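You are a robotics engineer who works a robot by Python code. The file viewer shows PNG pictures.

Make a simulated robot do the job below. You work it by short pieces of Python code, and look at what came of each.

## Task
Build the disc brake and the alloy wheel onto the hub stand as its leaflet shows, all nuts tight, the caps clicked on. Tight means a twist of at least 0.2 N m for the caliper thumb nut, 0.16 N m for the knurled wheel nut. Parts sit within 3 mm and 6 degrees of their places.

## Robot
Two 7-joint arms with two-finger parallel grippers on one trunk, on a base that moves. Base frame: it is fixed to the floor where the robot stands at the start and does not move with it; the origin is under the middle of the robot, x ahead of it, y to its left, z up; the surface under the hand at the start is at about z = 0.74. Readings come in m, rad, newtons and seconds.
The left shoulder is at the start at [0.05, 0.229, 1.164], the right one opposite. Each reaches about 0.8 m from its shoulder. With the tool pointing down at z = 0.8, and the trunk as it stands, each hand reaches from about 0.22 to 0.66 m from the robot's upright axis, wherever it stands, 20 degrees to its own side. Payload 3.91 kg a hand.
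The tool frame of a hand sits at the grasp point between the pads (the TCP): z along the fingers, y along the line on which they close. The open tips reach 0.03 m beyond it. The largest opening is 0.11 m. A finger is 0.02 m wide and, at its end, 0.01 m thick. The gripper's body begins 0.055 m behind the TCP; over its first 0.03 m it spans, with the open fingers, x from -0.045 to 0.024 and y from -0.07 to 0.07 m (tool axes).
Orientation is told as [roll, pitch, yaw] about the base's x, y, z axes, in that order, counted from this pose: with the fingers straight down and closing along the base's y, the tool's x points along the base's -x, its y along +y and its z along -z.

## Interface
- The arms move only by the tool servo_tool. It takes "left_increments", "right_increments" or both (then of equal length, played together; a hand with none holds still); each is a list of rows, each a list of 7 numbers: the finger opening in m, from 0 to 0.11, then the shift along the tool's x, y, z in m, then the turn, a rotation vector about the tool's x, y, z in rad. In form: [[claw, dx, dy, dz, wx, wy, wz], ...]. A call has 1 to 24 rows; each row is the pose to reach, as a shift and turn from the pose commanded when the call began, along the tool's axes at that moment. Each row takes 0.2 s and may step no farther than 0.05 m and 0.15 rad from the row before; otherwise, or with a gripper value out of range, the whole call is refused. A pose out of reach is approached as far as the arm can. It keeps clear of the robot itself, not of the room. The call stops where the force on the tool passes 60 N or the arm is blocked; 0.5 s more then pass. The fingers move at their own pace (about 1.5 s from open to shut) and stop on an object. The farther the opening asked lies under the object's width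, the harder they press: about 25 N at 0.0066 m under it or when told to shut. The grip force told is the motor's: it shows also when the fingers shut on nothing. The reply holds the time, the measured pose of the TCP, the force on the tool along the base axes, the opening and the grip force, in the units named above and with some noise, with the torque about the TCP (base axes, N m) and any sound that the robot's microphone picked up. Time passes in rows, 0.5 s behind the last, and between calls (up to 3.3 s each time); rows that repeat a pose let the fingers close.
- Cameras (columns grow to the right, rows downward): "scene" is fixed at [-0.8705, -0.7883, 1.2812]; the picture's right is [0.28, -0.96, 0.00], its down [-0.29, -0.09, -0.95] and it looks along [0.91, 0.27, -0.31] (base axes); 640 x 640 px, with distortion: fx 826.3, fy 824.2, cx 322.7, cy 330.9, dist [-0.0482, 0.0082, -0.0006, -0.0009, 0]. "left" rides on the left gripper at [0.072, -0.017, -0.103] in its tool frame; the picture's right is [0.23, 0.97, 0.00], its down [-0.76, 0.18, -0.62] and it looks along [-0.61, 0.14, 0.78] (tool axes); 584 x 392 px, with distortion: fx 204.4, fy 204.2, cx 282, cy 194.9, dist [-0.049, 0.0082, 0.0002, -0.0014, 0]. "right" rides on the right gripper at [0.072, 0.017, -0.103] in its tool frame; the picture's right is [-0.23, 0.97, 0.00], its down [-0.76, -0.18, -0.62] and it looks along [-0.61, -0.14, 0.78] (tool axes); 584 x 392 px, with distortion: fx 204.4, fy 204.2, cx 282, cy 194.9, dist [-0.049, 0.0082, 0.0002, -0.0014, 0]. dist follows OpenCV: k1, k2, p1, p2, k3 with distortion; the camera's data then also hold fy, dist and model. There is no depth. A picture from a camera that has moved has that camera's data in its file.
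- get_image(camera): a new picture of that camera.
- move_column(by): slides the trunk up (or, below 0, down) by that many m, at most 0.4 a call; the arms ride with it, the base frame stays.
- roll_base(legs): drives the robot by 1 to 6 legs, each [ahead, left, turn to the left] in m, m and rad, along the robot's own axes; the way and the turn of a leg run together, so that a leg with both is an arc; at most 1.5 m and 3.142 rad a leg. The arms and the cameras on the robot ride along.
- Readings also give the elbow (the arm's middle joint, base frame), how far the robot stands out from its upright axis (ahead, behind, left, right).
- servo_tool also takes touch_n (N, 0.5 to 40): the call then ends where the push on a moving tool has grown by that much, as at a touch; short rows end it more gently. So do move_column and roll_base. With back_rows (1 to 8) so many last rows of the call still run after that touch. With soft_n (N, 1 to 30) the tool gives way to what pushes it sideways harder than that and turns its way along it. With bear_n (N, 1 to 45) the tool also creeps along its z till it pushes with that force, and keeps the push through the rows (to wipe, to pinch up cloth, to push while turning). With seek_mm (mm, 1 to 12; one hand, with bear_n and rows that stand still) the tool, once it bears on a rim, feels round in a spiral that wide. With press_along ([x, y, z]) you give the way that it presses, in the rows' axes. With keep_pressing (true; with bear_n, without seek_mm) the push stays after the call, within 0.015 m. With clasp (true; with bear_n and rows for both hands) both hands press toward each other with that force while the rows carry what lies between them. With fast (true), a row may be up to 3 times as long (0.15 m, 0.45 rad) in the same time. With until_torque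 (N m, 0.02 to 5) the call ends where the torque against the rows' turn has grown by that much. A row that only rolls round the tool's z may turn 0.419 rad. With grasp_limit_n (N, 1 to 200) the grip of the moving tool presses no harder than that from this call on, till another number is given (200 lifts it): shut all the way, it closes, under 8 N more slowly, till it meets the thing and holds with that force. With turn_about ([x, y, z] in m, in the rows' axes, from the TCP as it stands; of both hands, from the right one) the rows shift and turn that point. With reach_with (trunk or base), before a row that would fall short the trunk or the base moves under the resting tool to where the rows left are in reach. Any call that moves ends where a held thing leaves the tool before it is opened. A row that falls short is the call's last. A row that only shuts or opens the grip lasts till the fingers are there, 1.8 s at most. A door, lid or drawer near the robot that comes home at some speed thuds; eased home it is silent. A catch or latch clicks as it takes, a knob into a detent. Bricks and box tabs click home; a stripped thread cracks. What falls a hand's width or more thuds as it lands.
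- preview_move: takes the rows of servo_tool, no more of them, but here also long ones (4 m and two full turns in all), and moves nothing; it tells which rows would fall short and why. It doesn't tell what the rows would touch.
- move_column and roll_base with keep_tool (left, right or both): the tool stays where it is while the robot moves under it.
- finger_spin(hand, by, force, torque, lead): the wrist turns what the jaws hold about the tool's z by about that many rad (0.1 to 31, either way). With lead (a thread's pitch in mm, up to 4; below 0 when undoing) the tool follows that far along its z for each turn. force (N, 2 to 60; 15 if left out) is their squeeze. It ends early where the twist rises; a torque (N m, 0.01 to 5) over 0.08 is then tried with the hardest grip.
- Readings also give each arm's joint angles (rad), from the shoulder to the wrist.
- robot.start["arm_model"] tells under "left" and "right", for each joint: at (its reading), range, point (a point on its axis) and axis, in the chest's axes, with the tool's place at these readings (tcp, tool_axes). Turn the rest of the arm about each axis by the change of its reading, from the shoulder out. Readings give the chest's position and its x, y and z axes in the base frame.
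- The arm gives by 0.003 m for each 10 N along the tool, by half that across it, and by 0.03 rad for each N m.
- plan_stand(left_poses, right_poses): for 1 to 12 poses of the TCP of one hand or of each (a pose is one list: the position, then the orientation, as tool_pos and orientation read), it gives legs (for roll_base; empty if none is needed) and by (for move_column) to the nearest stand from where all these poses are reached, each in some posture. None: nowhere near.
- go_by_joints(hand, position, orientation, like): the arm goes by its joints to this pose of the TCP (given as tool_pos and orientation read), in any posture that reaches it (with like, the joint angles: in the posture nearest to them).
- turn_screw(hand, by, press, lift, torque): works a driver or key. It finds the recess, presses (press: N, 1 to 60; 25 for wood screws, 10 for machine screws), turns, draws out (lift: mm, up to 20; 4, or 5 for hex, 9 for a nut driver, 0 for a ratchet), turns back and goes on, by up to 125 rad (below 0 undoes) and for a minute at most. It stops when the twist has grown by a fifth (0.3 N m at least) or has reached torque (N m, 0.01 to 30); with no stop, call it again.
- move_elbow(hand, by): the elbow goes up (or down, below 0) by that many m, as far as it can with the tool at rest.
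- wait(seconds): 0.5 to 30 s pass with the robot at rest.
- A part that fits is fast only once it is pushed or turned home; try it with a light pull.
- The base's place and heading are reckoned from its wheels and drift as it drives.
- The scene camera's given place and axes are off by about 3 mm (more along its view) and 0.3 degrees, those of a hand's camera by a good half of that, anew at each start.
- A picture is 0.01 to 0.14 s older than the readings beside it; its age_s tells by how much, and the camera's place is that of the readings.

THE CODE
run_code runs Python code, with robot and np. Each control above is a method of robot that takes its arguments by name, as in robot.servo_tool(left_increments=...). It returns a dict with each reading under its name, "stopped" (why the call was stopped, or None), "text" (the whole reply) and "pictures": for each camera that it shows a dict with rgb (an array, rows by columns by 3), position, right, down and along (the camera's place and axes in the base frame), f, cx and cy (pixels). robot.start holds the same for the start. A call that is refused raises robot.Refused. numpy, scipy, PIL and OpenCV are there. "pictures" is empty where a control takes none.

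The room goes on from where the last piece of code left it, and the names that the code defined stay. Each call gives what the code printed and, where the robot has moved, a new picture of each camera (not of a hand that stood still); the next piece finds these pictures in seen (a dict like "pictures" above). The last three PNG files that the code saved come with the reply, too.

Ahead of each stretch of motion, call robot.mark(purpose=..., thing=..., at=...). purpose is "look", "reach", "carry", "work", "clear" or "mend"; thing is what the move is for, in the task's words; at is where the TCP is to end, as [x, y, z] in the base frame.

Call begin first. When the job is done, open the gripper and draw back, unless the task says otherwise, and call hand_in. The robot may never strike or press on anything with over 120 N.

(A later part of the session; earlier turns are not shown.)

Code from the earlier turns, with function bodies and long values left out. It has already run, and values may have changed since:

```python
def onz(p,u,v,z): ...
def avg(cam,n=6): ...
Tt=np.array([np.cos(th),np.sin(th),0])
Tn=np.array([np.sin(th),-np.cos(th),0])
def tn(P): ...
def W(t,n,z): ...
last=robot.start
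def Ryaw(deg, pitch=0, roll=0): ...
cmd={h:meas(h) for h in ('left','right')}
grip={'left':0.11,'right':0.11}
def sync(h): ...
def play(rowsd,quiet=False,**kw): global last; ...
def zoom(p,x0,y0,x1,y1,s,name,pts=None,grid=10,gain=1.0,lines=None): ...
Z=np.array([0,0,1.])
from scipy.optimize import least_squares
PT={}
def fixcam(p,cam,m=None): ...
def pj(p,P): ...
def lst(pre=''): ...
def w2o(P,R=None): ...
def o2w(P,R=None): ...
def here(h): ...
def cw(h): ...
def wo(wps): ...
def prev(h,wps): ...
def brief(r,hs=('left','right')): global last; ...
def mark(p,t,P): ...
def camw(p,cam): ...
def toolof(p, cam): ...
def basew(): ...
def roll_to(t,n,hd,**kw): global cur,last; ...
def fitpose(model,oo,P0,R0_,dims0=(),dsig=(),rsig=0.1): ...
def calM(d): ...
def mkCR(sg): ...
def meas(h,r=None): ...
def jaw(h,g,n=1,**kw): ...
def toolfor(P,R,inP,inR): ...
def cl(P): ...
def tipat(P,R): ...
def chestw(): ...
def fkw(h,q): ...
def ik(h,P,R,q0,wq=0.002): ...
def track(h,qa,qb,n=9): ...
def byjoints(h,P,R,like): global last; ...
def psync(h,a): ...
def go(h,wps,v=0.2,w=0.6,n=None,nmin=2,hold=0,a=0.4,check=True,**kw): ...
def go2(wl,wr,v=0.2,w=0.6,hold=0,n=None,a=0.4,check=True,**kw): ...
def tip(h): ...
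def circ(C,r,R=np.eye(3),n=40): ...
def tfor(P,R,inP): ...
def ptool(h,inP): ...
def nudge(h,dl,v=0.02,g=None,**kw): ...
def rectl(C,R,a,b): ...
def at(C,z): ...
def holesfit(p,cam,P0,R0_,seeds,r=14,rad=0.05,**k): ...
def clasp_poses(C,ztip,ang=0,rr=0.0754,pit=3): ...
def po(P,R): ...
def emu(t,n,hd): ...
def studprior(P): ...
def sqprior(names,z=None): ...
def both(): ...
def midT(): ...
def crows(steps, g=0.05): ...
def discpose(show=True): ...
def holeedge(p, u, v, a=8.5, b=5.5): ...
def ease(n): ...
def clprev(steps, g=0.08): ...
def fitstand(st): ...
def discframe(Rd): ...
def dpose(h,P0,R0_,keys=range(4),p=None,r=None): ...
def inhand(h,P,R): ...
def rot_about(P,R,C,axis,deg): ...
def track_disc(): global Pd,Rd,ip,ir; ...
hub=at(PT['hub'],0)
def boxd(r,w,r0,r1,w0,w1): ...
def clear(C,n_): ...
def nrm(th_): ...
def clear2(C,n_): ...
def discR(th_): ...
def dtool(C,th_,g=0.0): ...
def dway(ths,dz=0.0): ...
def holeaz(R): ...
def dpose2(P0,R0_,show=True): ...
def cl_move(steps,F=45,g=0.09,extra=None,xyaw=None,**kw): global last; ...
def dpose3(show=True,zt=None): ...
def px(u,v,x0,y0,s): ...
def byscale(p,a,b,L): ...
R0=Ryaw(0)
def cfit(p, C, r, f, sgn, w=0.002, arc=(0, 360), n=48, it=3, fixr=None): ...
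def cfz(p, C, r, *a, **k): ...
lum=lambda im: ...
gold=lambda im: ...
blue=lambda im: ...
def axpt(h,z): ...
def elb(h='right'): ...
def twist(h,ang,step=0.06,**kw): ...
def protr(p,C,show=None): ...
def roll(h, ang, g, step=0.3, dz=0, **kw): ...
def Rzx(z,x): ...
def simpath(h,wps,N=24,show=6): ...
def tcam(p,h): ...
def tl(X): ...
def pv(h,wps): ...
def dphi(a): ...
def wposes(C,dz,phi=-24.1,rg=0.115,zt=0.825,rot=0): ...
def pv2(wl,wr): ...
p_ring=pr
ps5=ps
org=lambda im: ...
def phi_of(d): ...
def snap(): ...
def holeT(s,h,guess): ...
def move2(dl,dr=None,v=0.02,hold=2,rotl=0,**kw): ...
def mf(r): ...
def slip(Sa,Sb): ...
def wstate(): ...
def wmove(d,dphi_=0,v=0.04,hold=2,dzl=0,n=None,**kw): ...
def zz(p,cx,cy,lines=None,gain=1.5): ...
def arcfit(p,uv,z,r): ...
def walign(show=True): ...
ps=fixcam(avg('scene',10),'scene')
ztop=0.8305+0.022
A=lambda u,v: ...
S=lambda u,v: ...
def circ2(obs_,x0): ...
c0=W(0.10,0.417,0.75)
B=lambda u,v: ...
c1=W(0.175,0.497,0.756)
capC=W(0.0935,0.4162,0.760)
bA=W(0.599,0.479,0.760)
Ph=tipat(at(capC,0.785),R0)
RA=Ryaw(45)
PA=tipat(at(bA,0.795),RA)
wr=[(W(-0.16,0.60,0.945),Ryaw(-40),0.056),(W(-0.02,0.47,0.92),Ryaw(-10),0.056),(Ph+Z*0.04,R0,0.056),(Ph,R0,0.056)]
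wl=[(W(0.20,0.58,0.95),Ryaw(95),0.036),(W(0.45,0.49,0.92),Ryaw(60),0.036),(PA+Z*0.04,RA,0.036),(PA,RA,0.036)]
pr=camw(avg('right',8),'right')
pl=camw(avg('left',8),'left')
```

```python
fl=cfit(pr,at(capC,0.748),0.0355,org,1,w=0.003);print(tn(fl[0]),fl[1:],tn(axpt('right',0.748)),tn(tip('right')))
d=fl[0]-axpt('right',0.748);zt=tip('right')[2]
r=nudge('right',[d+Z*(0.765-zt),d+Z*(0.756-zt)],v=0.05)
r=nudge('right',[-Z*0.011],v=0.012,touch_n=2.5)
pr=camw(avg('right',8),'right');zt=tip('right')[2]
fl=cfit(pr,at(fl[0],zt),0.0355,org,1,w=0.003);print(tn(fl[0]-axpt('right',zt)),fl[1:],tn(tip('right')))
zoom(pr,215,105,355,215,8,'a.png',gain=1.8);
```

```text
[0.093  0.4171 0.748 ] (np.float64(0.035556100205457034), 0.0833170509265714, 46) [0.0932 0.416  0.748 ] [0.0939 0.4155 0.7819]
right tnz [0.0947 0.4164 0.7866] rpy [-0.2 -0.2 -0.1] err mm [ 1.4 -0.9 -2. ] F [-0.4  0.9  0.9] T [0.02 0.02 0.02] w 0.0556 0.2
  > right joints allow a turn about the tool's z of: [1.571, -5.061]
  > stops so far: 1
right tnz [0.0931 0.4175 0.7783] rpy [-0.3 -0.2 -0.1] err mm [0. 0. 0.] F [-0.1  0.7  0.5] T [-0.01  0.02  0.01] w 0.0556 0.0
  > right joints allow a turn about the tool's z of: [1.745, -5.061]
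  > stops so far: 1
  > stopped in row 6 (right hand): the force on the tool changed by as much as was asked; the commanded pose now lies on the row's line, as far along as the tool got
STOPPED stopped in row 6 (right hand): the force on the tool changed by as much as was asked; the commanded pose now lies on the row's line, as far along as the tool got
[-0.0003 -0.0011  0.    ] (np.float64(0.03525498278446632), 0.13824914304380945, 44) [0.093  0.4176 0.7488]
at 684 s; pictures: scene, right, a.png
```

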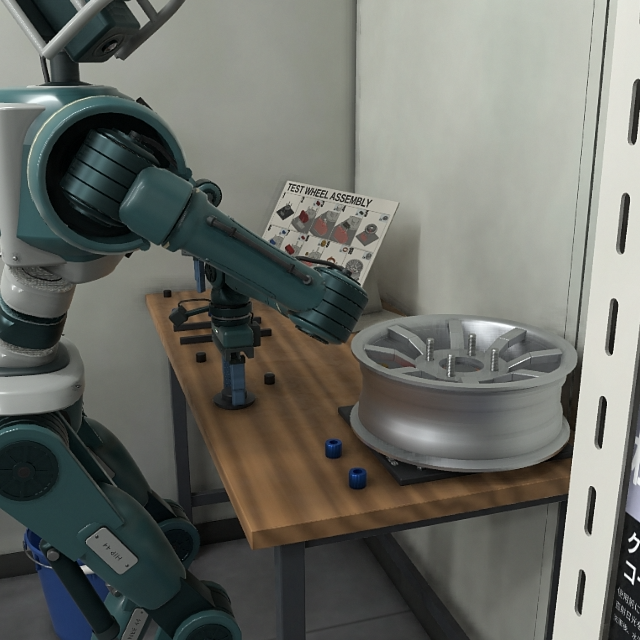

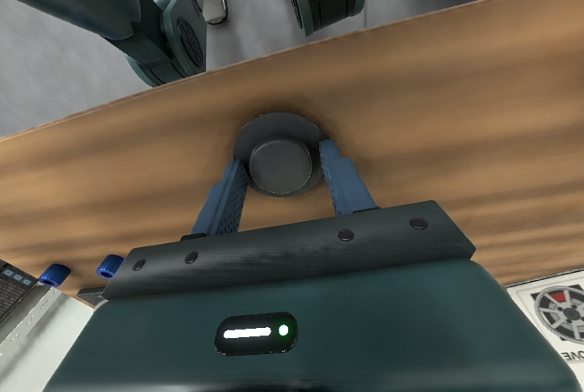

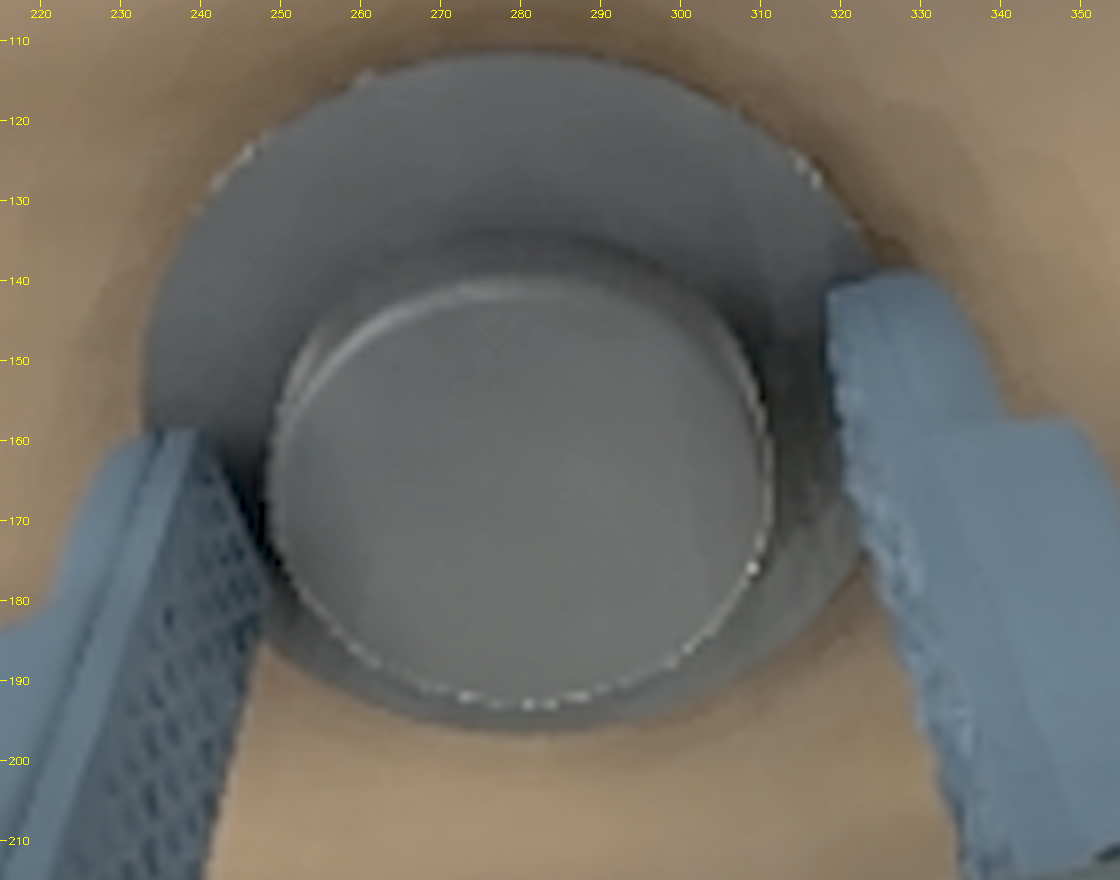

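```python
r=jaw('right',0.0385,n=2)
GC=0.0385;print(r['right_grip_width'],r['right_gripper_force'])
pr=camw(avg('right',8),'right');Pg_,Rg_=here('right');zt=tip('right')[2]
fl=cfit(pr,at(fl[0],zt),0.0355,org,1,w=0.003);capT=Rg_.T@(fl[0]-Pg_);print(capT,fl[1:]);capR=fl[1]
hubN=W(-0.1338,0.7155,0)
Pt=at(hubN,0.907)-R0@capT
mark('carry','centre cap',Pt-Z*0.052)
P,R=cw('right')
if 8<r['right_gripper_force']:
    r=go('right',[(P+Z*0.03,R,GC),(W(0.04,0.50,Pt[2]-0.01),R0,GC),(W(-0.03,0.58,Pt[2]+0.003),R0,GC),(Pt,R0,GC)],v=0.1,a=0.3,hold=1)
pr=camw(avg('right',8),'right');p_c2=pr
zoom(pr,195,60,365,215,7,'a.png',gain=1.2);
```

```text
right tnz [0.0934 0.4189 0.7797] rpy [-0.2 -0.2 -0.1] err mm [0.3 1.4 1.4] F [-1.3  0.5  0.5] T [ 0.01 -0.   -0.02] w 0.0425 17.6
  > left_mean force: [0.19, 0.1, 0.08]
  > right_mean force: [0.15, 0.28, 0.08]
  > right joints allow a turn about the tool's z of: [1.745, -5.061]
  > stops so far: 1
0.0425 17.6
[ 0.0007 -0.0002  0.0295] (np.float64(0.035186627118831415), 0.15110246314620907, 45)
right tnz [-0.1334  0.7165  0.9382] rpy [-0.  -0.1  0.1] err mm [0.3 0.3 1.7] F [-0.   0.9  0. ] T [ 0.02 -0.02 -0.06] w 0.0425 16.6
  > right joints allow a turn about the tool's z of: [2.269, -3.665]
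  > stops so far: 1
at 691 s; pictures: scene, right, a.png
```

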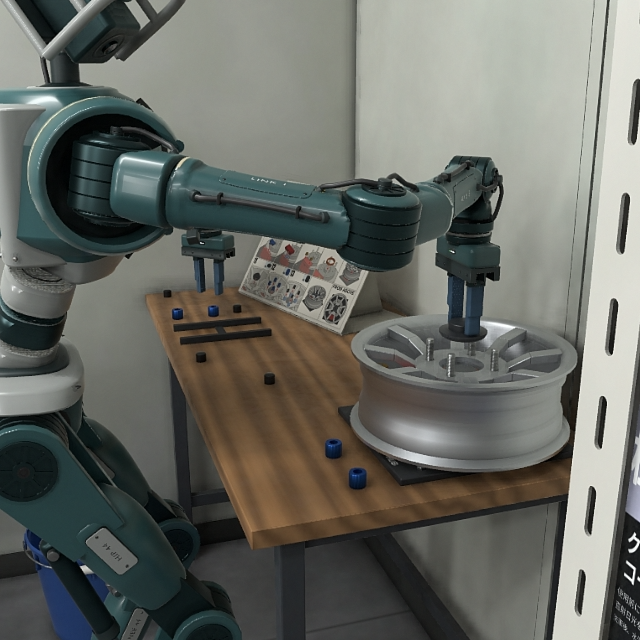

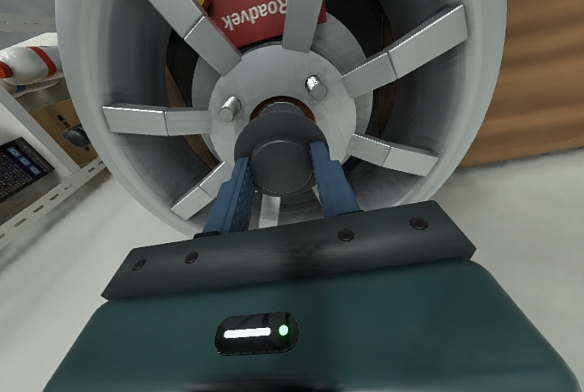

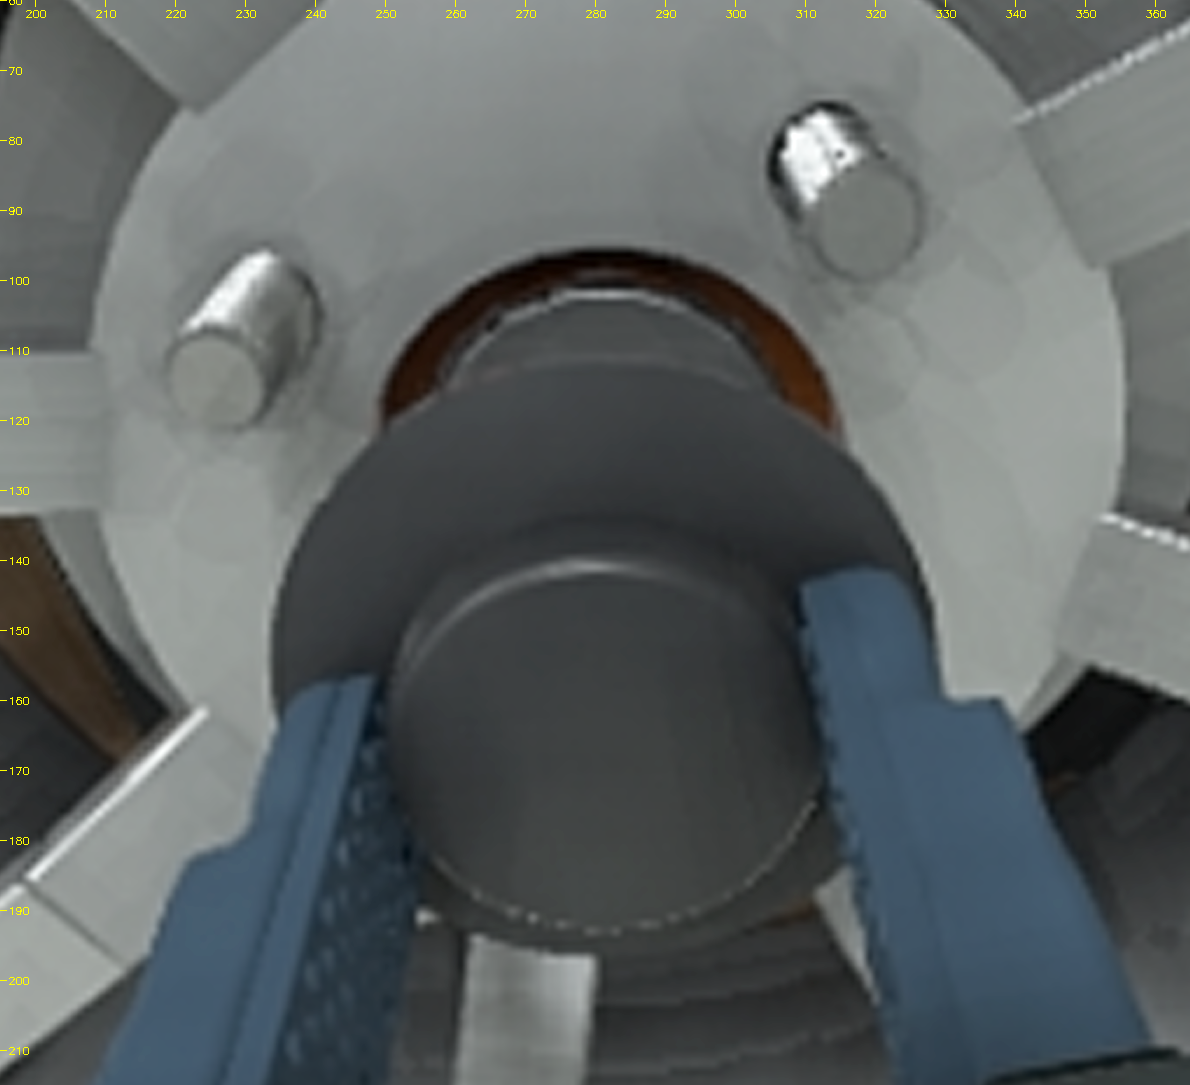

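```python
import inspect
print(here('right'), cmd.keys() if hasattr(cmd,'keys') else cmd)
from PIL import Image
Image.fromarray(np.clip(p_c2['rgb'],0,255).astype('uint8')).resize((1168,784),Image.LANCZOS).save('a.png')
```

```text
(array([ 0.2913, -0.6681,  0.9382]), array([[-0.5618,  0.8273,  0.0009],
       [ 0.8273,  0.5618, -0.002 ],
       [-0.0022, -0.0004, -1.    ]])) dict_keys(['left', 'right'])
at 691 s; pictures: a.png
```

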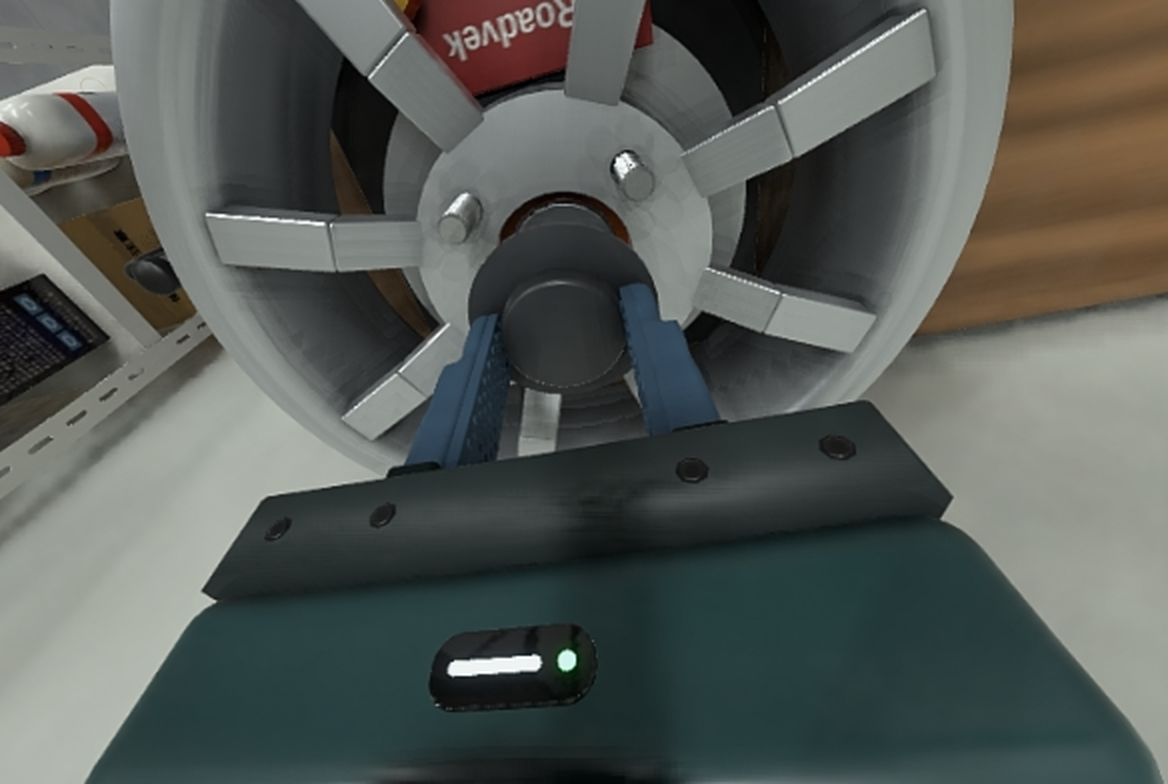

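```python
p=p_c2
print('hubN',hubN, 'capT',capT, 'cap now',tn(ptool('right',capT)))
for arc in [(-150,-30),(-140,-40)]:
  for r0 in (0.0332,):
    for fx in (r0,None):
        C,r,e,n=cfit(p,W(-0.1338,0.7155,0.8525),r0,lum,+1,w=0.003,arc=arc,fixr=fx);print(arc,tn(C),round(r,4),round(e,3),n)
Cc=ptool('right',capT)
for fx in (0.0353,None):
    C2,r,e,n=cfit(p,Cc,0.0353,lum,+1,w=0.003,arc=(-200,-130),fixr=fx);print('flange',tn(C2),r,e,n)
st=[W(-0.0985,0.680,0.884),W(-0.169,0.680,0.884)]
zoom(p,205,65,345,205,7,'a.png',lines=[circ(C,0.0332),circ(Cc,0.0353)]+[circ(s,0.005) for s in st],gain=1.3)
```

```text
hubN [ 0.2903 -0.6675  0.    ] capT [ 0.0007 -0.0002  0.0295] cap now [-0.1336  0.7159  0.9087]
(-150, -30) [-0.1336  0.7168  0.8525] 0.0332 0.09 48
(-150, -30) [-0.1336  0.7169  0.8525] 0.0333 0.088 48
(-140, -40) [-0.1337  0.7167  0.8525] 0.0332 0.085 48
(-140, -40) [-0.1337  0.7173  0.8525] 0.0337 0.078 48
flange [-0.1335  0.7162  0.9087] 0.0353 0.0767251967407484 44
flange [-0.135   0.7156  0.9087] 0.0337181373660797 0.09383214537103321 46
at 691 s; pictures: a.png
```

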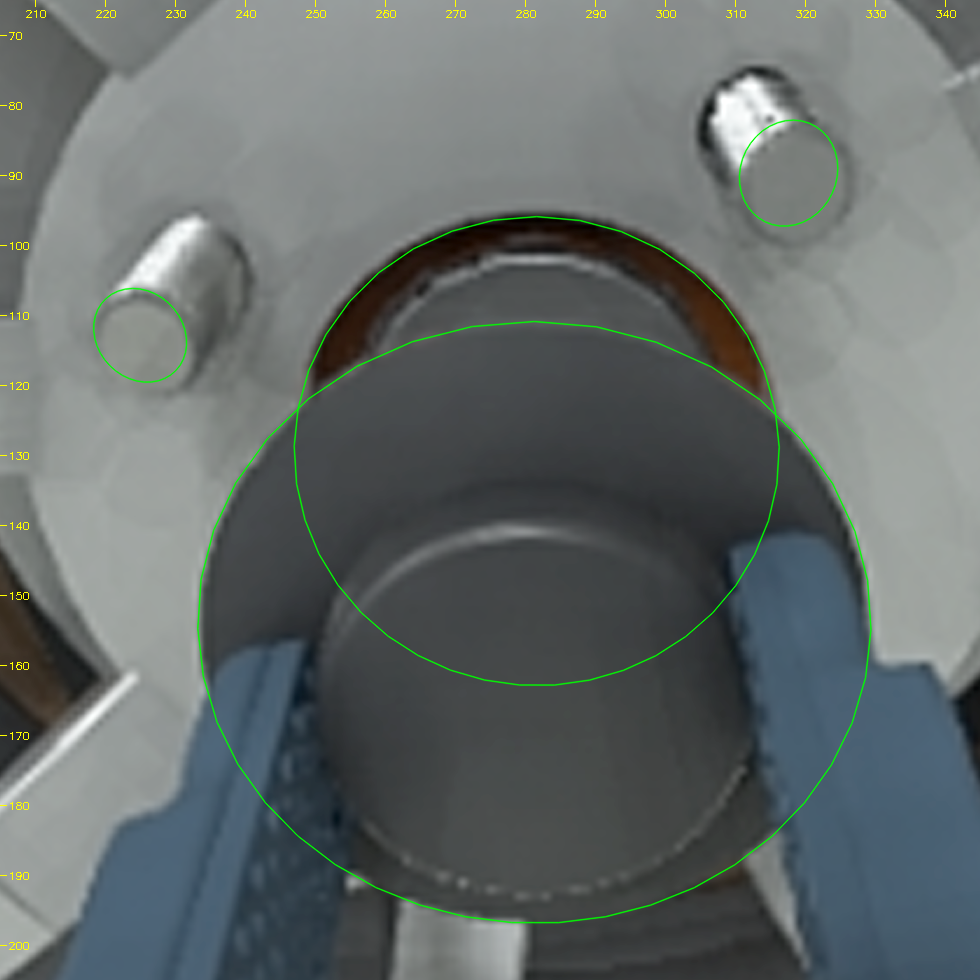

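```python
d=W(-0.1336,0.7168,0)-W(-0.1335,0.7160,0)
print(d, Tt,Tn)
mark('carry','centre cap',W(-0.1334,0.7172,0.8845))
r=nudge('right',[d+np.array([0,0,-0.041])],v=0.06,g=GC);brief(r,('right',))
r=nudge('right',[np.array([0,0,-0.015])],v=0.01,g=GC,touch_n=6);brief(r,('right',));print(tn(ptool('right',capT)))
```

```text
[ 0.0004 -0.0007  0.    ] [0.8281 0.5606 0.    ] [ 0.5606 -0.8281  0.    ]
right tnz [-0.134   0.7156  0.8953] rpy [-0.1 -0.2 -0. ] err mm [-0.3 -1.4 -0.2] F [-0.4  1.1  0. ] T [-0.01  0.02 -0.06] w 0.0425 16.7
  > right joints allow a turn about the tool's z of: [2.269, -3.665]
  > stops so far: 1
right tnz [-0.134   0.7156  0.8953] rpy [-0.1 -0.2 -0. ] err mm [-0.3 -1.4 -0.2] F [-0.4  1.1  0. ] T [-0.01  0.02 -0.06] w 0.0425 16.7
  > right joints allow a turn about the tool's z of: [2.269, -3.665]
  > stops so far: 1
right tnz [-0.1345  0.7157  0.8873] rpy [-0.2 -0.2  0.1] err mm [0. 0. 0.] F [-0.3 -1.7  0.4] T [ 0.    0.   -0.01] w 0.0425 16.6
  > right joints allow a turn about the tool's z of: [2.269, -3.665]
  > stops so far: 1
  > stopped in row 9 (right hand): the force on the tool changed by as much as was asked; the commanded pose now lies on the row's line, as far along as the tool got
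STOPPED stopped in row 9 (right hand): the force on the tool changed by as much as was asked; the commanded pose now lies on the row's line, as far along as the tool got
right tnz [-0.1345  0.7157  0.8873] rpy [-0.2 -0.2  0.1] err mm [0. 0. 0.] F [-0.3 -1.7  0.4] T [ 0.    0.   -0.01] w 0.0425 16.6
  > right joints allow a turn about the tool's z of: [2.269, -3.665]
  > stops so far: 1
  > stopped in row 9 (right hand): the force on the tool changed by as much as was asked; the commanded pose now lies on the row's line, as far along as the tool got
STOPPED stopped in row 9 (right hand): the force on the tool changed by as much as was asked; the commanded pose now lies on the row's line, as far along as the tool got
[-0.1347  0.7151  0.8578]
at 694 s; pictures: scene, right
```

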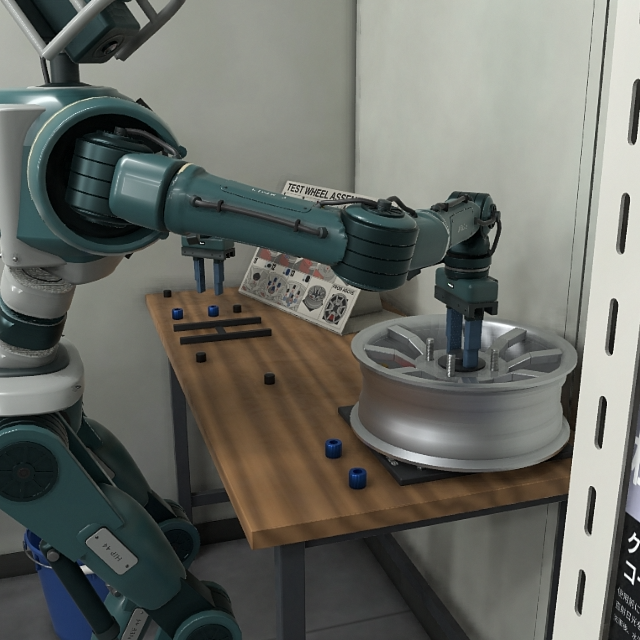

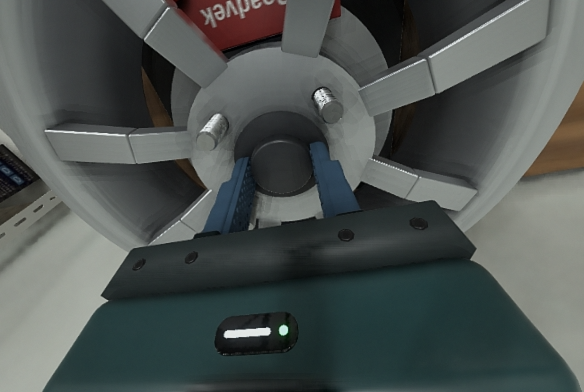

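```python
p=camw(avg('right',6),'right');p_c3=p
Cc=ptool('right',capT)
C2,r_,e,n=cfit(p,Cc,0.0353,lum,+1,w=0.003,arc=(-170,-10),fixr=0.0353);print('flange',tn(C2),r_,e,n)
C3,r_,e,n=cfit(p,Cc,0.0353,lum,+1,w=0.003,arc=(-170,-10));print('flange',tn(C3),r_,e,n)
st=[W(-0.0985,0.680,0.884),W(-0.169,0.680,0.884)]
zoom(p,185,65,365,215,6,'a.png',lines=[circ(C2,0.0353)]+[circ(s,0.005) for s in st],gain=1.3)
```

```text
flange [-0.1347  0.7149  0.8578] 0.0353 0.2245695025709718 48
flange [-0.1347  0.7142  0.8578] 0.03472413927220272 0.14416053334832812 48
at 694 s; pictures: a.png
```

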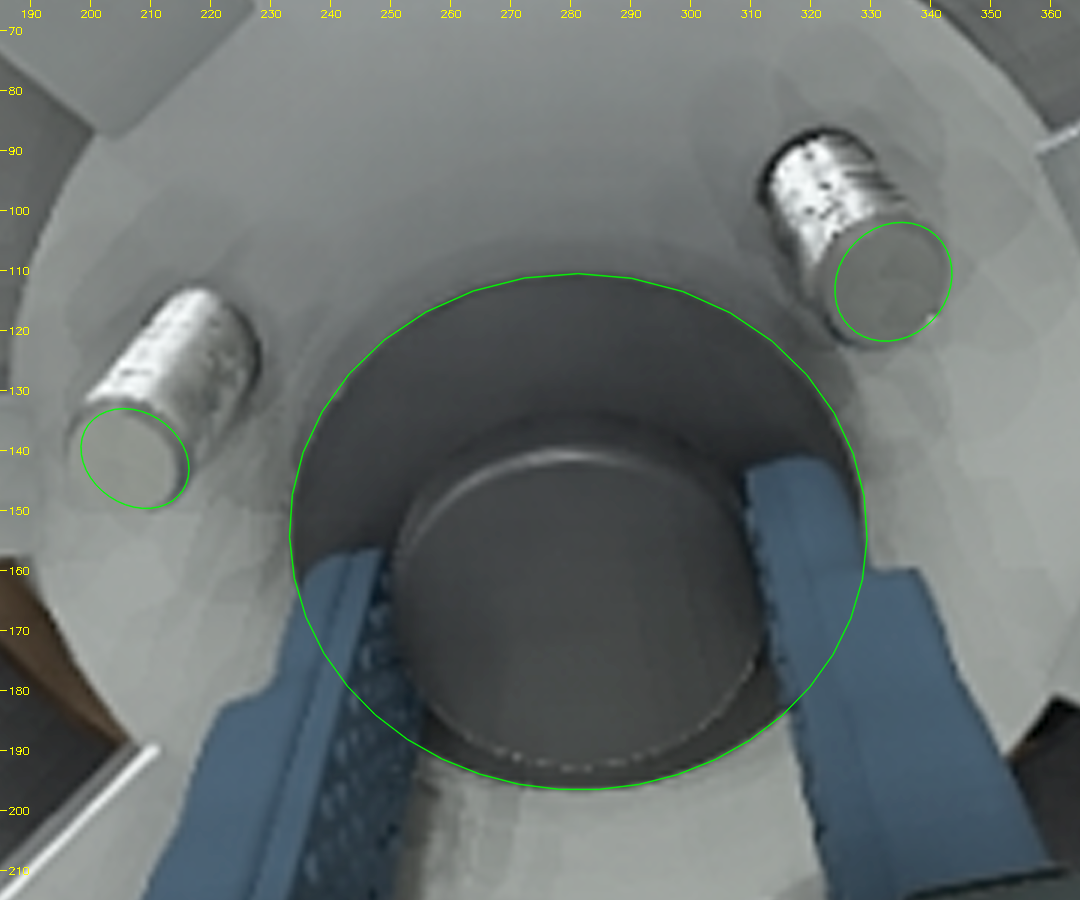

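```python
mark('work','centre cap',W(-0.1345,0.7157,0.8845))
r=jaw('right',GC,10,bear_n=28);brief(r,('right',));print(tn(ptool('right',capT)))
```

```text
right tnz [-0.1326  0.715   0.8867] rpy [0.1 0.1 0.1] err mm [0. 0. 0.] F [-2.6 -7.7 27. ] T [ 0.22 -0.2  -0.03] w 0.0426 15.1
  > left_mean force: [0.04, 0.06, 0.1]
  > right_mean force: [-5.7, 3.66, 22.98]
  > right joints allow a turn about the tool's z of: [2.269, -3.665]
  > heard: snap
  > stops so far: 1
right tnz [-0.1326  0.715   0.8867] rpy [0.1 0.1 0.1] err mm [0. 0. 0.] F [-2.6 -7.7 27. ] T [ 0.22 -0.2  -0.03] w 0.0426 15.1
  > left_mean force: [0.04, 0.06, 0.1]
  > right_mean force: [-5.7, 3.66, 22.98]
  > right joints allow a turn about the tool's z of: [2.269, -3.665]
  > heard: snap
  > stops so far: 1
[-0.1327  0.7143  0.8572]
at 696 s; pictures: scene
```

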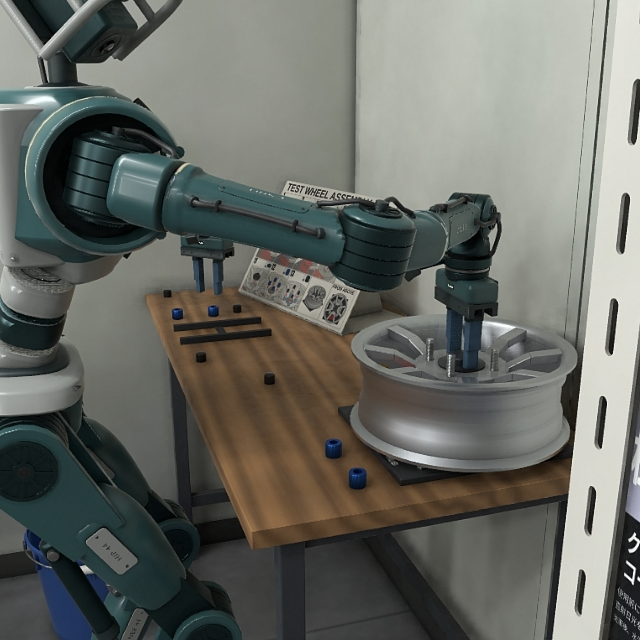

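```python
q=robot.get_image(camera='right');print([k for k in q.keys()][:40])
print(tn(cw('right')[0]),tn(here('right')[0]))
r=nudge('right',[np.array([0,0,0.002])],v=0.01,g=GC,hold=3);brief(r,('right',));print(mf(r),tn(ptool('right',capT)))
```

```text
['stopped', 'text', 'taken', 'pictures']
[-0.1326  0.715   0.8867] [-0.1326  0.715   0.8867]
right tnz [-0.1325  0.715   0.8866] rpy [ 0.1 -0.   0.1] err mm [ 0.1 -0.  -2.1] F [-2.3 -4.6 24. ] T [ 0.2  -0.18  0.02] w 0.0426 14.9
  > left_mean force: [-0.28, -0.19, 0.04]
  > right_mean force: [-5.22, 2.11, 24.61]
  > right joints allow a turn about the tool's z of: [2.269, -3.665]
  > stops so far: 1
right tnz [-0.1325  0.715   0.8866] rpy [ 0.1 -0.   0.1] err mm [ 0.1 -0.  -2.1] F [-2.3 -4.6 24. ] T [ 0.2  -0.18  0.02] w 0.0426 14.9
  > left_mean force: [-0.28, -0.19, 0.04]
  > right_mean force: [-5.22, 2.11, 24.61]
  > right joints allow a turn about the tool's z of: [2.269, -3.665]
  > stops so far: 1
{'left': array([-0.3,  0. ,  0. ]), 'right': array([-3.1, -4.7, 24.6])} [-0.1326  0.7143  0.8571]
at 698 s; pictures: scene
```

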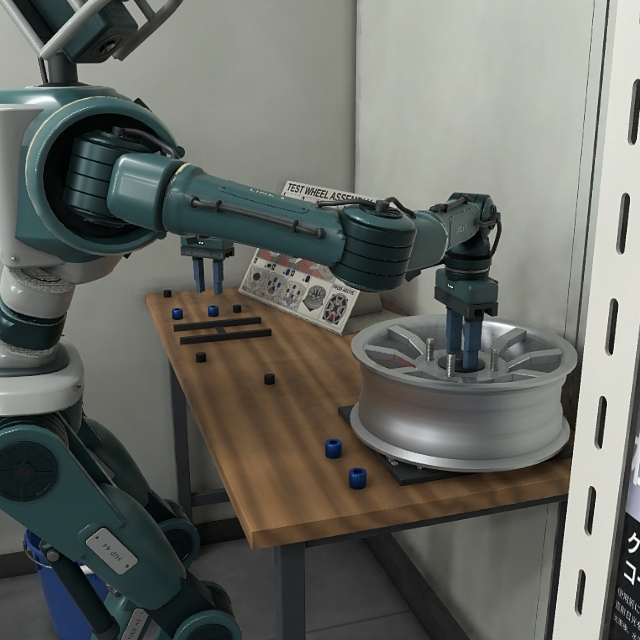

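```python
def up(h,dz,n=2,hold=3,**kw):
    rows=[[grip[h],0,0,-dz*min(i+1,n)/n,0,0,0] for i in range(n+hold)]
    r=robot.servo_tool(**{h+'_increments':rows},**kw);return r
r=nudge('right',[np.array([0,0,0.007])],v=0.015,g=GC,hold=3);print(mf(r),tn(ptool('right',capT)),r['right_grip_width'])
```

```text
right tnz [-0.1326  0.7151  0.8867] rpy [0.1 0.1 0.1] err mm [-0.   0.1 -9. ] F [-0.2 -5.1 11.6] T [ 0.1  -0.14 -0.01] w 0.0426 15.0
  > left_mean force: [-0.02, -0.2, 0.32]
  > right_mean force: [-3.88, 3.97, 12.55]
  > right joints allow a turn about the tool's z of: [2.269, -3.665]
  > stops so far: 1
{'left': array([-0.1,  0.2,  0.3]), 'right': array([-1. , -5.5, 12.6])} [-0.1327  0.7143  0.8572] 0.0426
at 699 s; pictures: scene
```

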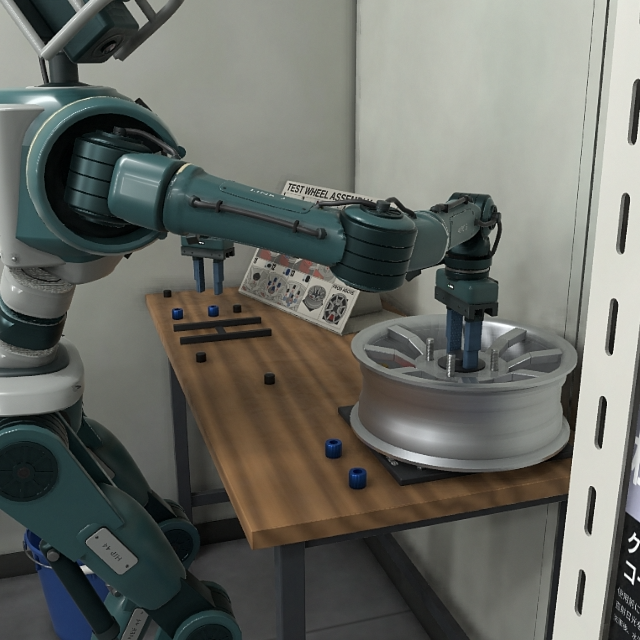

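```python
print(last['text'][:1500]);print(tn(cw('right')[0]),tn(here('right')[0]),grip)
```

```text
clock: 699.1
left_tool_pos: [0.7579, -0.0432, 0.8244]
left_orientation: [-0.003, -0.002, -0.161]
left_force: [0.2, 0.5, 0.5]
left_mean force: [-0.02, -0.2, 0.32]
left_torque: [-0.02, 0.01, 0.0]
left_grip_width: 0.0361
left_gripper_force: 0.1
left_joint angles: [1.349, 1.538, -1.801, 1.599, -1.592, 1.117, -2.346]
left_elbow: [0.5832, 0.1674, 1.1449]
right_tool_pos: [0.2968, -0.6613, 0.8872]
right_orientation: [-0.001, 0.002, -0.961]
right_force: [-3.0, 4.1, 11.6]
right_mean force: [-3.88, 3.97, 12.55]
right_torque: [0.01, 0.17, -0.01]
right_grip_width: 0.0426
right_gripper_force: 15.0
right_joint angles: [1.292, 0.613, -1.375, 1.354, 1.344, -1.553, 0.789]
right_elbow: [0.0078, -0.5927, 1.0899]
right joints allow a turn about the tool's z of: [2.269, -3.665]
trunk travel left (down, up): [-0.376, 0.127]
robot x, y, heading: [0.1171, -0.1098, -0.89]
stands out: [0.591, 0.295, 0.598, 0.459]
chest position: [0.1176, -0.1092, 1.1555]
chest axes: [[0.6276, -0.7786, 0.0016], [0.7786, 0.6276, -0.0004], [-0.0007, 0.0015, 1.0]]
stops so far: 1
[-0.1326  0.715   0.8957] [-0.1326  0.7151  0.8867] {'left': 0.036, 'right': 0.0385}
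at 699 s; pictures: none, as the robot has not moved
```

```python
r=up('right',0.0095,n=3,hold=3);last=r;sync('right');print(mf(r),tn(ptool('right',capT)),r['right_grip_width'],[l for l in r['text'].split('\n') if 'heard' in l])
```

```text
{'left': array([ 0.1, -0.2,  0.1]), 'right': array([-0.3, -2.7, -4.9])} [-0.1336  0.7164  0.8555] 0.0426 []
at 700 s; pictures: scene
```

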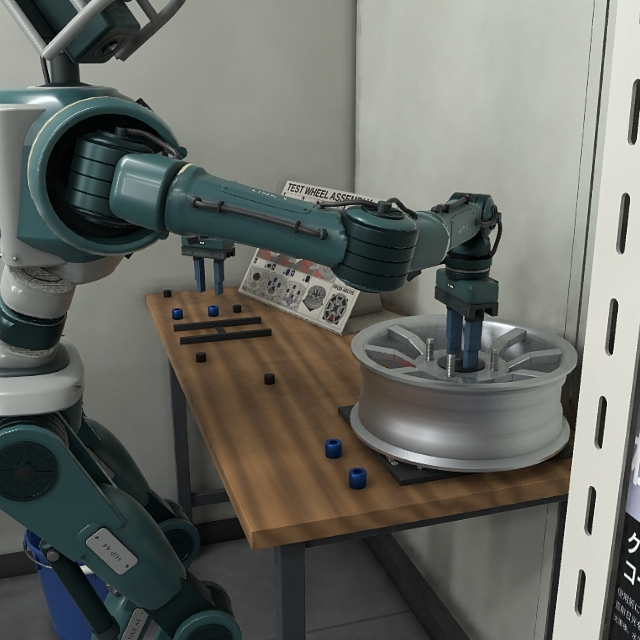

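```python
ps=fixcam(avg('scene',8),'scene')
P,R=here('right')
def tb(x,y,z): return P+R@np.array([x,y,z])
box=lambda x0,x1,y,z:[tb(x0,-y,z),tb(x1,-y,z),tb(x1,y,z),tb(x0,y,z),tb(x0,-y,z)]
zoom(ps,400,170,540,390,5,'a.png',lines=[box(-0.045,0.024,0.07,-0.055),box(-0.045,0.024,0.07,-0.085),[tb(0,0,0.0295),tb(0,0,-0.2)],[tb(-0.045,0,-0.085),tb(-0.045,0,-0.16)]],gain=1.8)
zoom(ps,300,400,420,510,8,'b.png',lines=[circ(W(-0.2403,0.5128,0.76),0.012),circ(W(-0.145,0.5115,0.76),0.012),circ(W(-0.2403,0.5128,0.74),0.012)],gain=1.5)
```

```text
at 700 s; pictures: a.png, b.png
```

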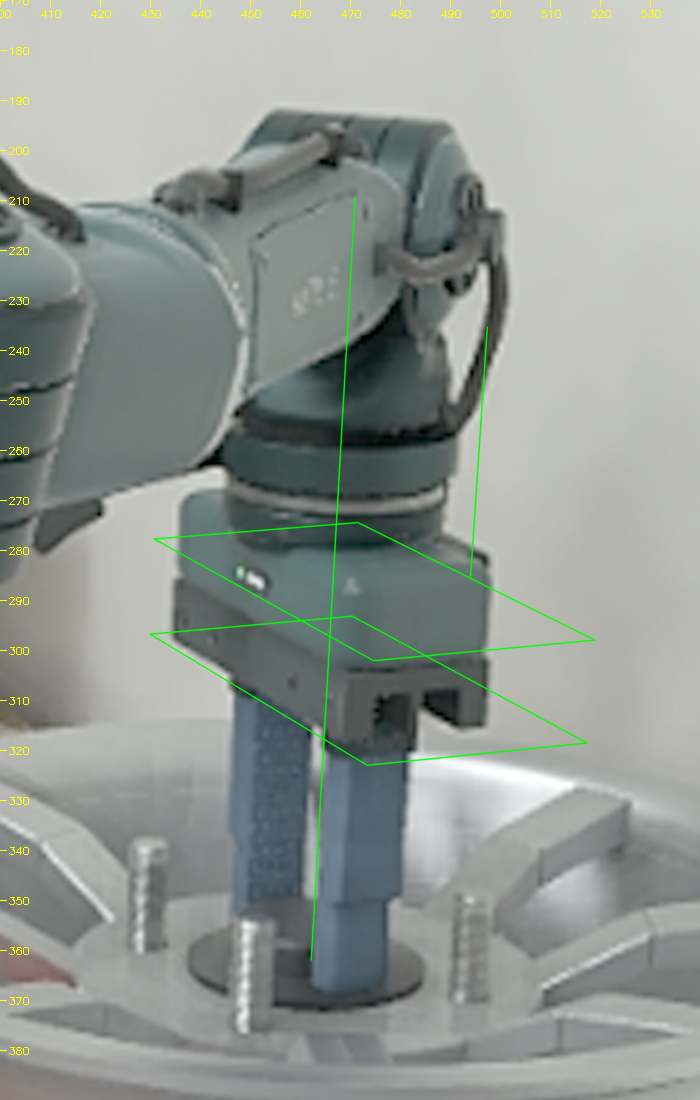

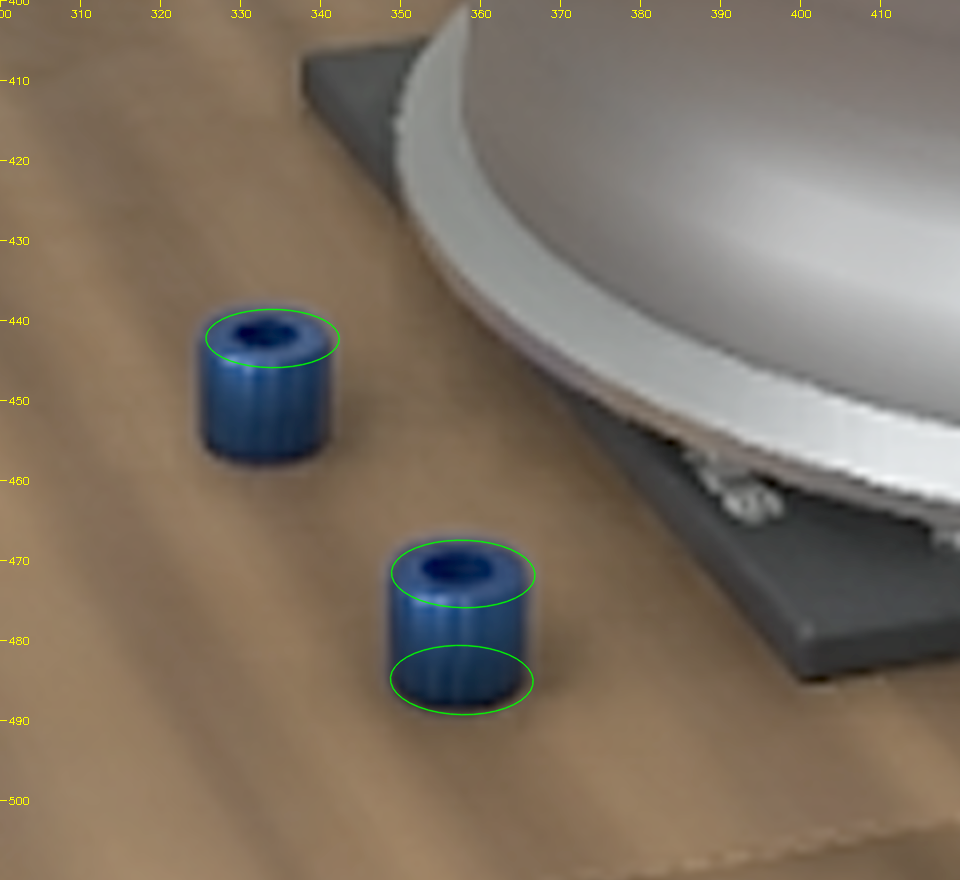

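```python
bD=W(-0.2403,0.5128,0.76);bC=W(-0.145,0.5115,0.76)
RD=Ryaw(28)
P,R=cw('right')
wp=[(P+[0,0,0.045],R,0.052),(tipat(W(-0.225,0.54,0.905),RD),RD,0.036),(tipat(W(-0.2403,0.5128,0.87),RD),RD,0.036),(tipat(W(-0.2403,0.5128,0.782),RD),RD,0.036)]
print(pv('right',wp))
S={1:W(-0.0985,0.680,0.884),2:W(-0.169,0.680,0.884),3:W(-0.169,0.7505,0.884),4:W(-0.0985,0.7507,0.884)}
for s in (1,2,3,4):
    print(s,[ (y,pv('right',[(tipat(S[s]+[0,0,0.03],Ryaw(60)),Ryaw(60),0.02),(tipat(S[s]+[0,0,0.03],Ryaw(y)),Ryaw(y),0.02),(tipat(S[s]+[0,0,-0.02],Ryaw(y)),Ryaw(y),0.02)])[:40]) for y in (170,190,-100)])
```

```text
ok
1 [(170, 'ok'), (190, 'right hand would fall short: row 2, 3 (r'), (-100, 'ok')]
2 [(170, 'ok'), (190, 'right hand would fall short: row 2, 3 (r'), (-100, 'ok')]
3 [(170, 'ok'), (190, 'right hand would fall short: row 2, 3 (r'), (-100, 'ok')]
4 [(170, 'ok'), (190, 'right hand would fall short: row 2, 3 (r'), (-100, 'ok')]
at 700 s; pictures: scene
```

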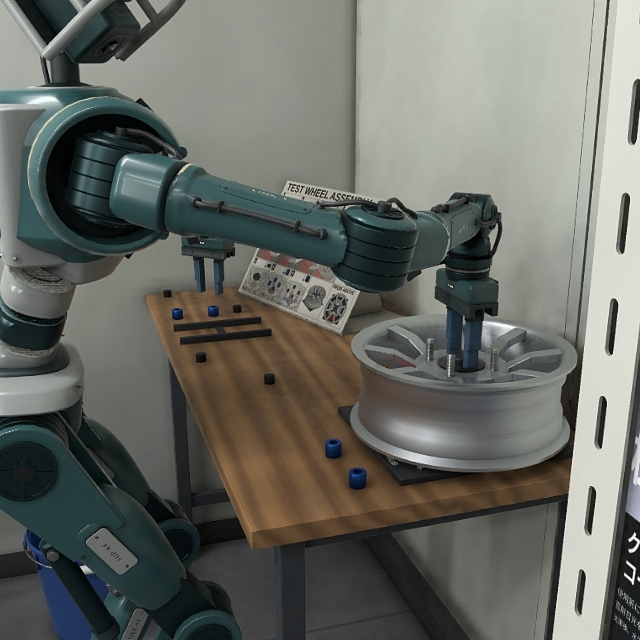

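```python
mark('clear','centre cap',P+[0,0,0.05])
r=jaw('right',0.052,1,quiet=True);sync('right')
P,R=cw('right')
go('right',[(P+[0,0,0.048],R,0.052)],v=0.12,a=0,check=False,quiet=True)
mark('reach','knurled wheel nut',tipat(W(-0.2403,0.5128,0.748),RD))
r=go('right',[(tipat(W(-0.225,0.54,0.908),RD),RD,0.036),(tipat(W(-0.2403,0.5128,0.87),RD),RD,0.036),(tipat(W(-0.2403,0.5128,0.782),RD),RD,0.036)],v=0.18,w=0.6)
p=camw(avg('right',6),'right');p_bD=p
uv=pj(p,bD[None])[0];print(uv)
zoom(p,uv[0]-50,uv[1]-45,uv[0]+50,uv[1]+45,9,'a.png',lines=[circ(bD,0.012),circ(bD,0.0063)],gain=1.4)
```

```text
right tnz [-0.241   0.5129  0.8121] rpy [-0.  -0.1 28.1] err mm [-0.7  0.1  0.6] F [ 0.3 -0.6  0.7] T [ 0.01 -0.02  0.01] w 0.0357 0.0
  > right joints allow a turn about the tool's z of: [2.443, -3.491]
  > stops so far: 1
[282.6021 147.3045]
at 705 s; pictures: scene, right, a.png
```

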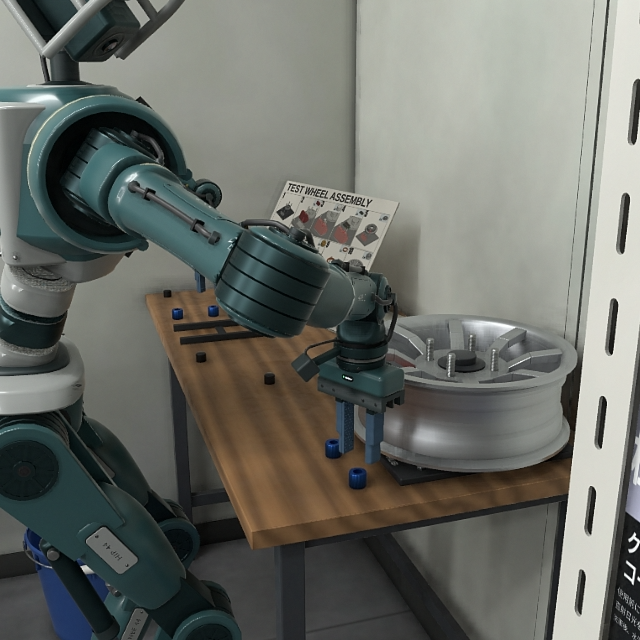

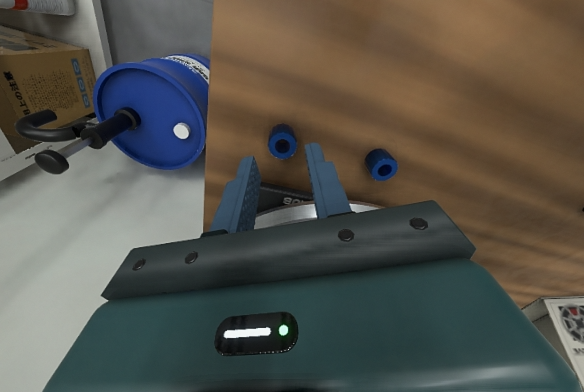

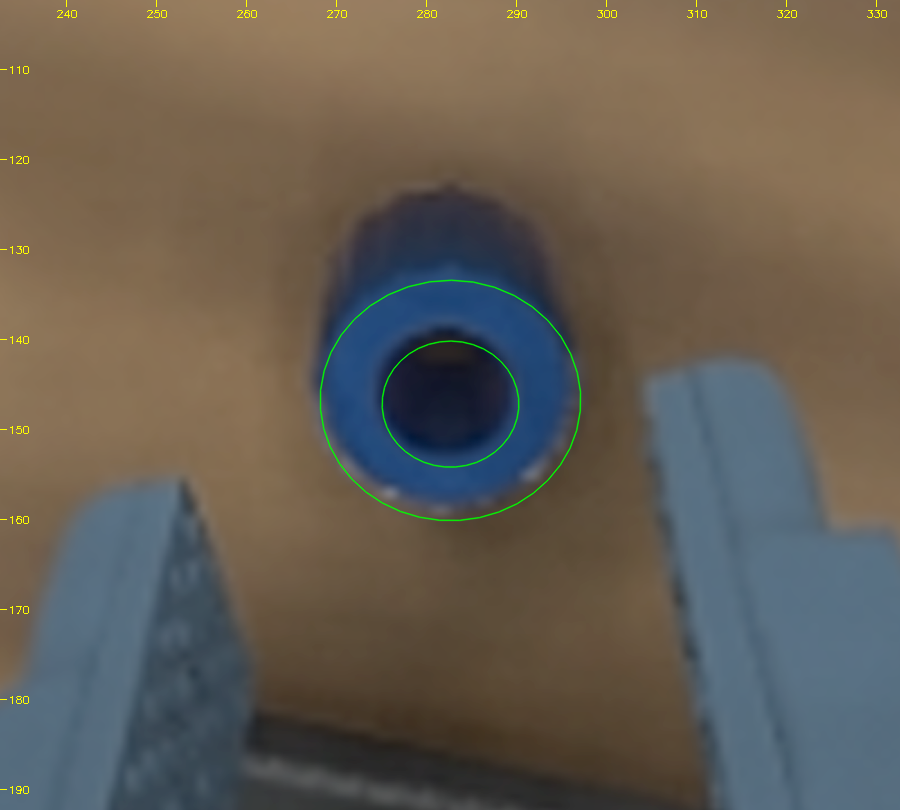

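```python
Bch=lambda im:im[...,2]
def nuthole(p,C,r=0.0063):
    C=np.array(C,float)
    C1,r1,e,n=cfit(p,C,r,Bch,+1,w=0.003,fixr=None)
    C1,r1,e,n=cfit(p,C1,r1,Bch,+1,w=0.0015,fixr=None)
    return C1,r1,e,n
for nm,C in (('bD',bD),('bC',bC)):
    C1,r1,e,n=nuthole(p,C);print(nm,tn(C1),round(r1,5),round(e,3),n);globals()[nm+'m']=C1
    C2,r2,e,n=cfit(p,C1,0.012,blue,-1,w=0.002,arc=(20,160));print('   outer',tn(C2),r2,e,n)
print('axis',tn(axpt('right',0.76)))
uv=pj(p,bCm[None])[0]
zoom(p,uv[0]-40,uv[1]-40,uv[0]+40,uv[1]+40,9,'a.png',lines=[circ(bCm,0.012),circ(bCm,0.0063),circ(bCm-[0,0,0.02],0.012)],gain=1.4)
```

```text
bD [-0.2411  0.5118  0.76  ] 0.00623 0.039 48
   outer [-0.2414  0.5115  0.76  ] 0.012393741326978285 0.14797698834055023 48
bC [-0.1456  0.5103  0.76  ] 0.0062 0.08 48
   outer [-0.1452  0.5085  0.76  ] 0.012995678035887009 0.47336716407710233 48
axis [-0.2412  0.5136  0.76  ]
at 705 s; pictures: a.png
```

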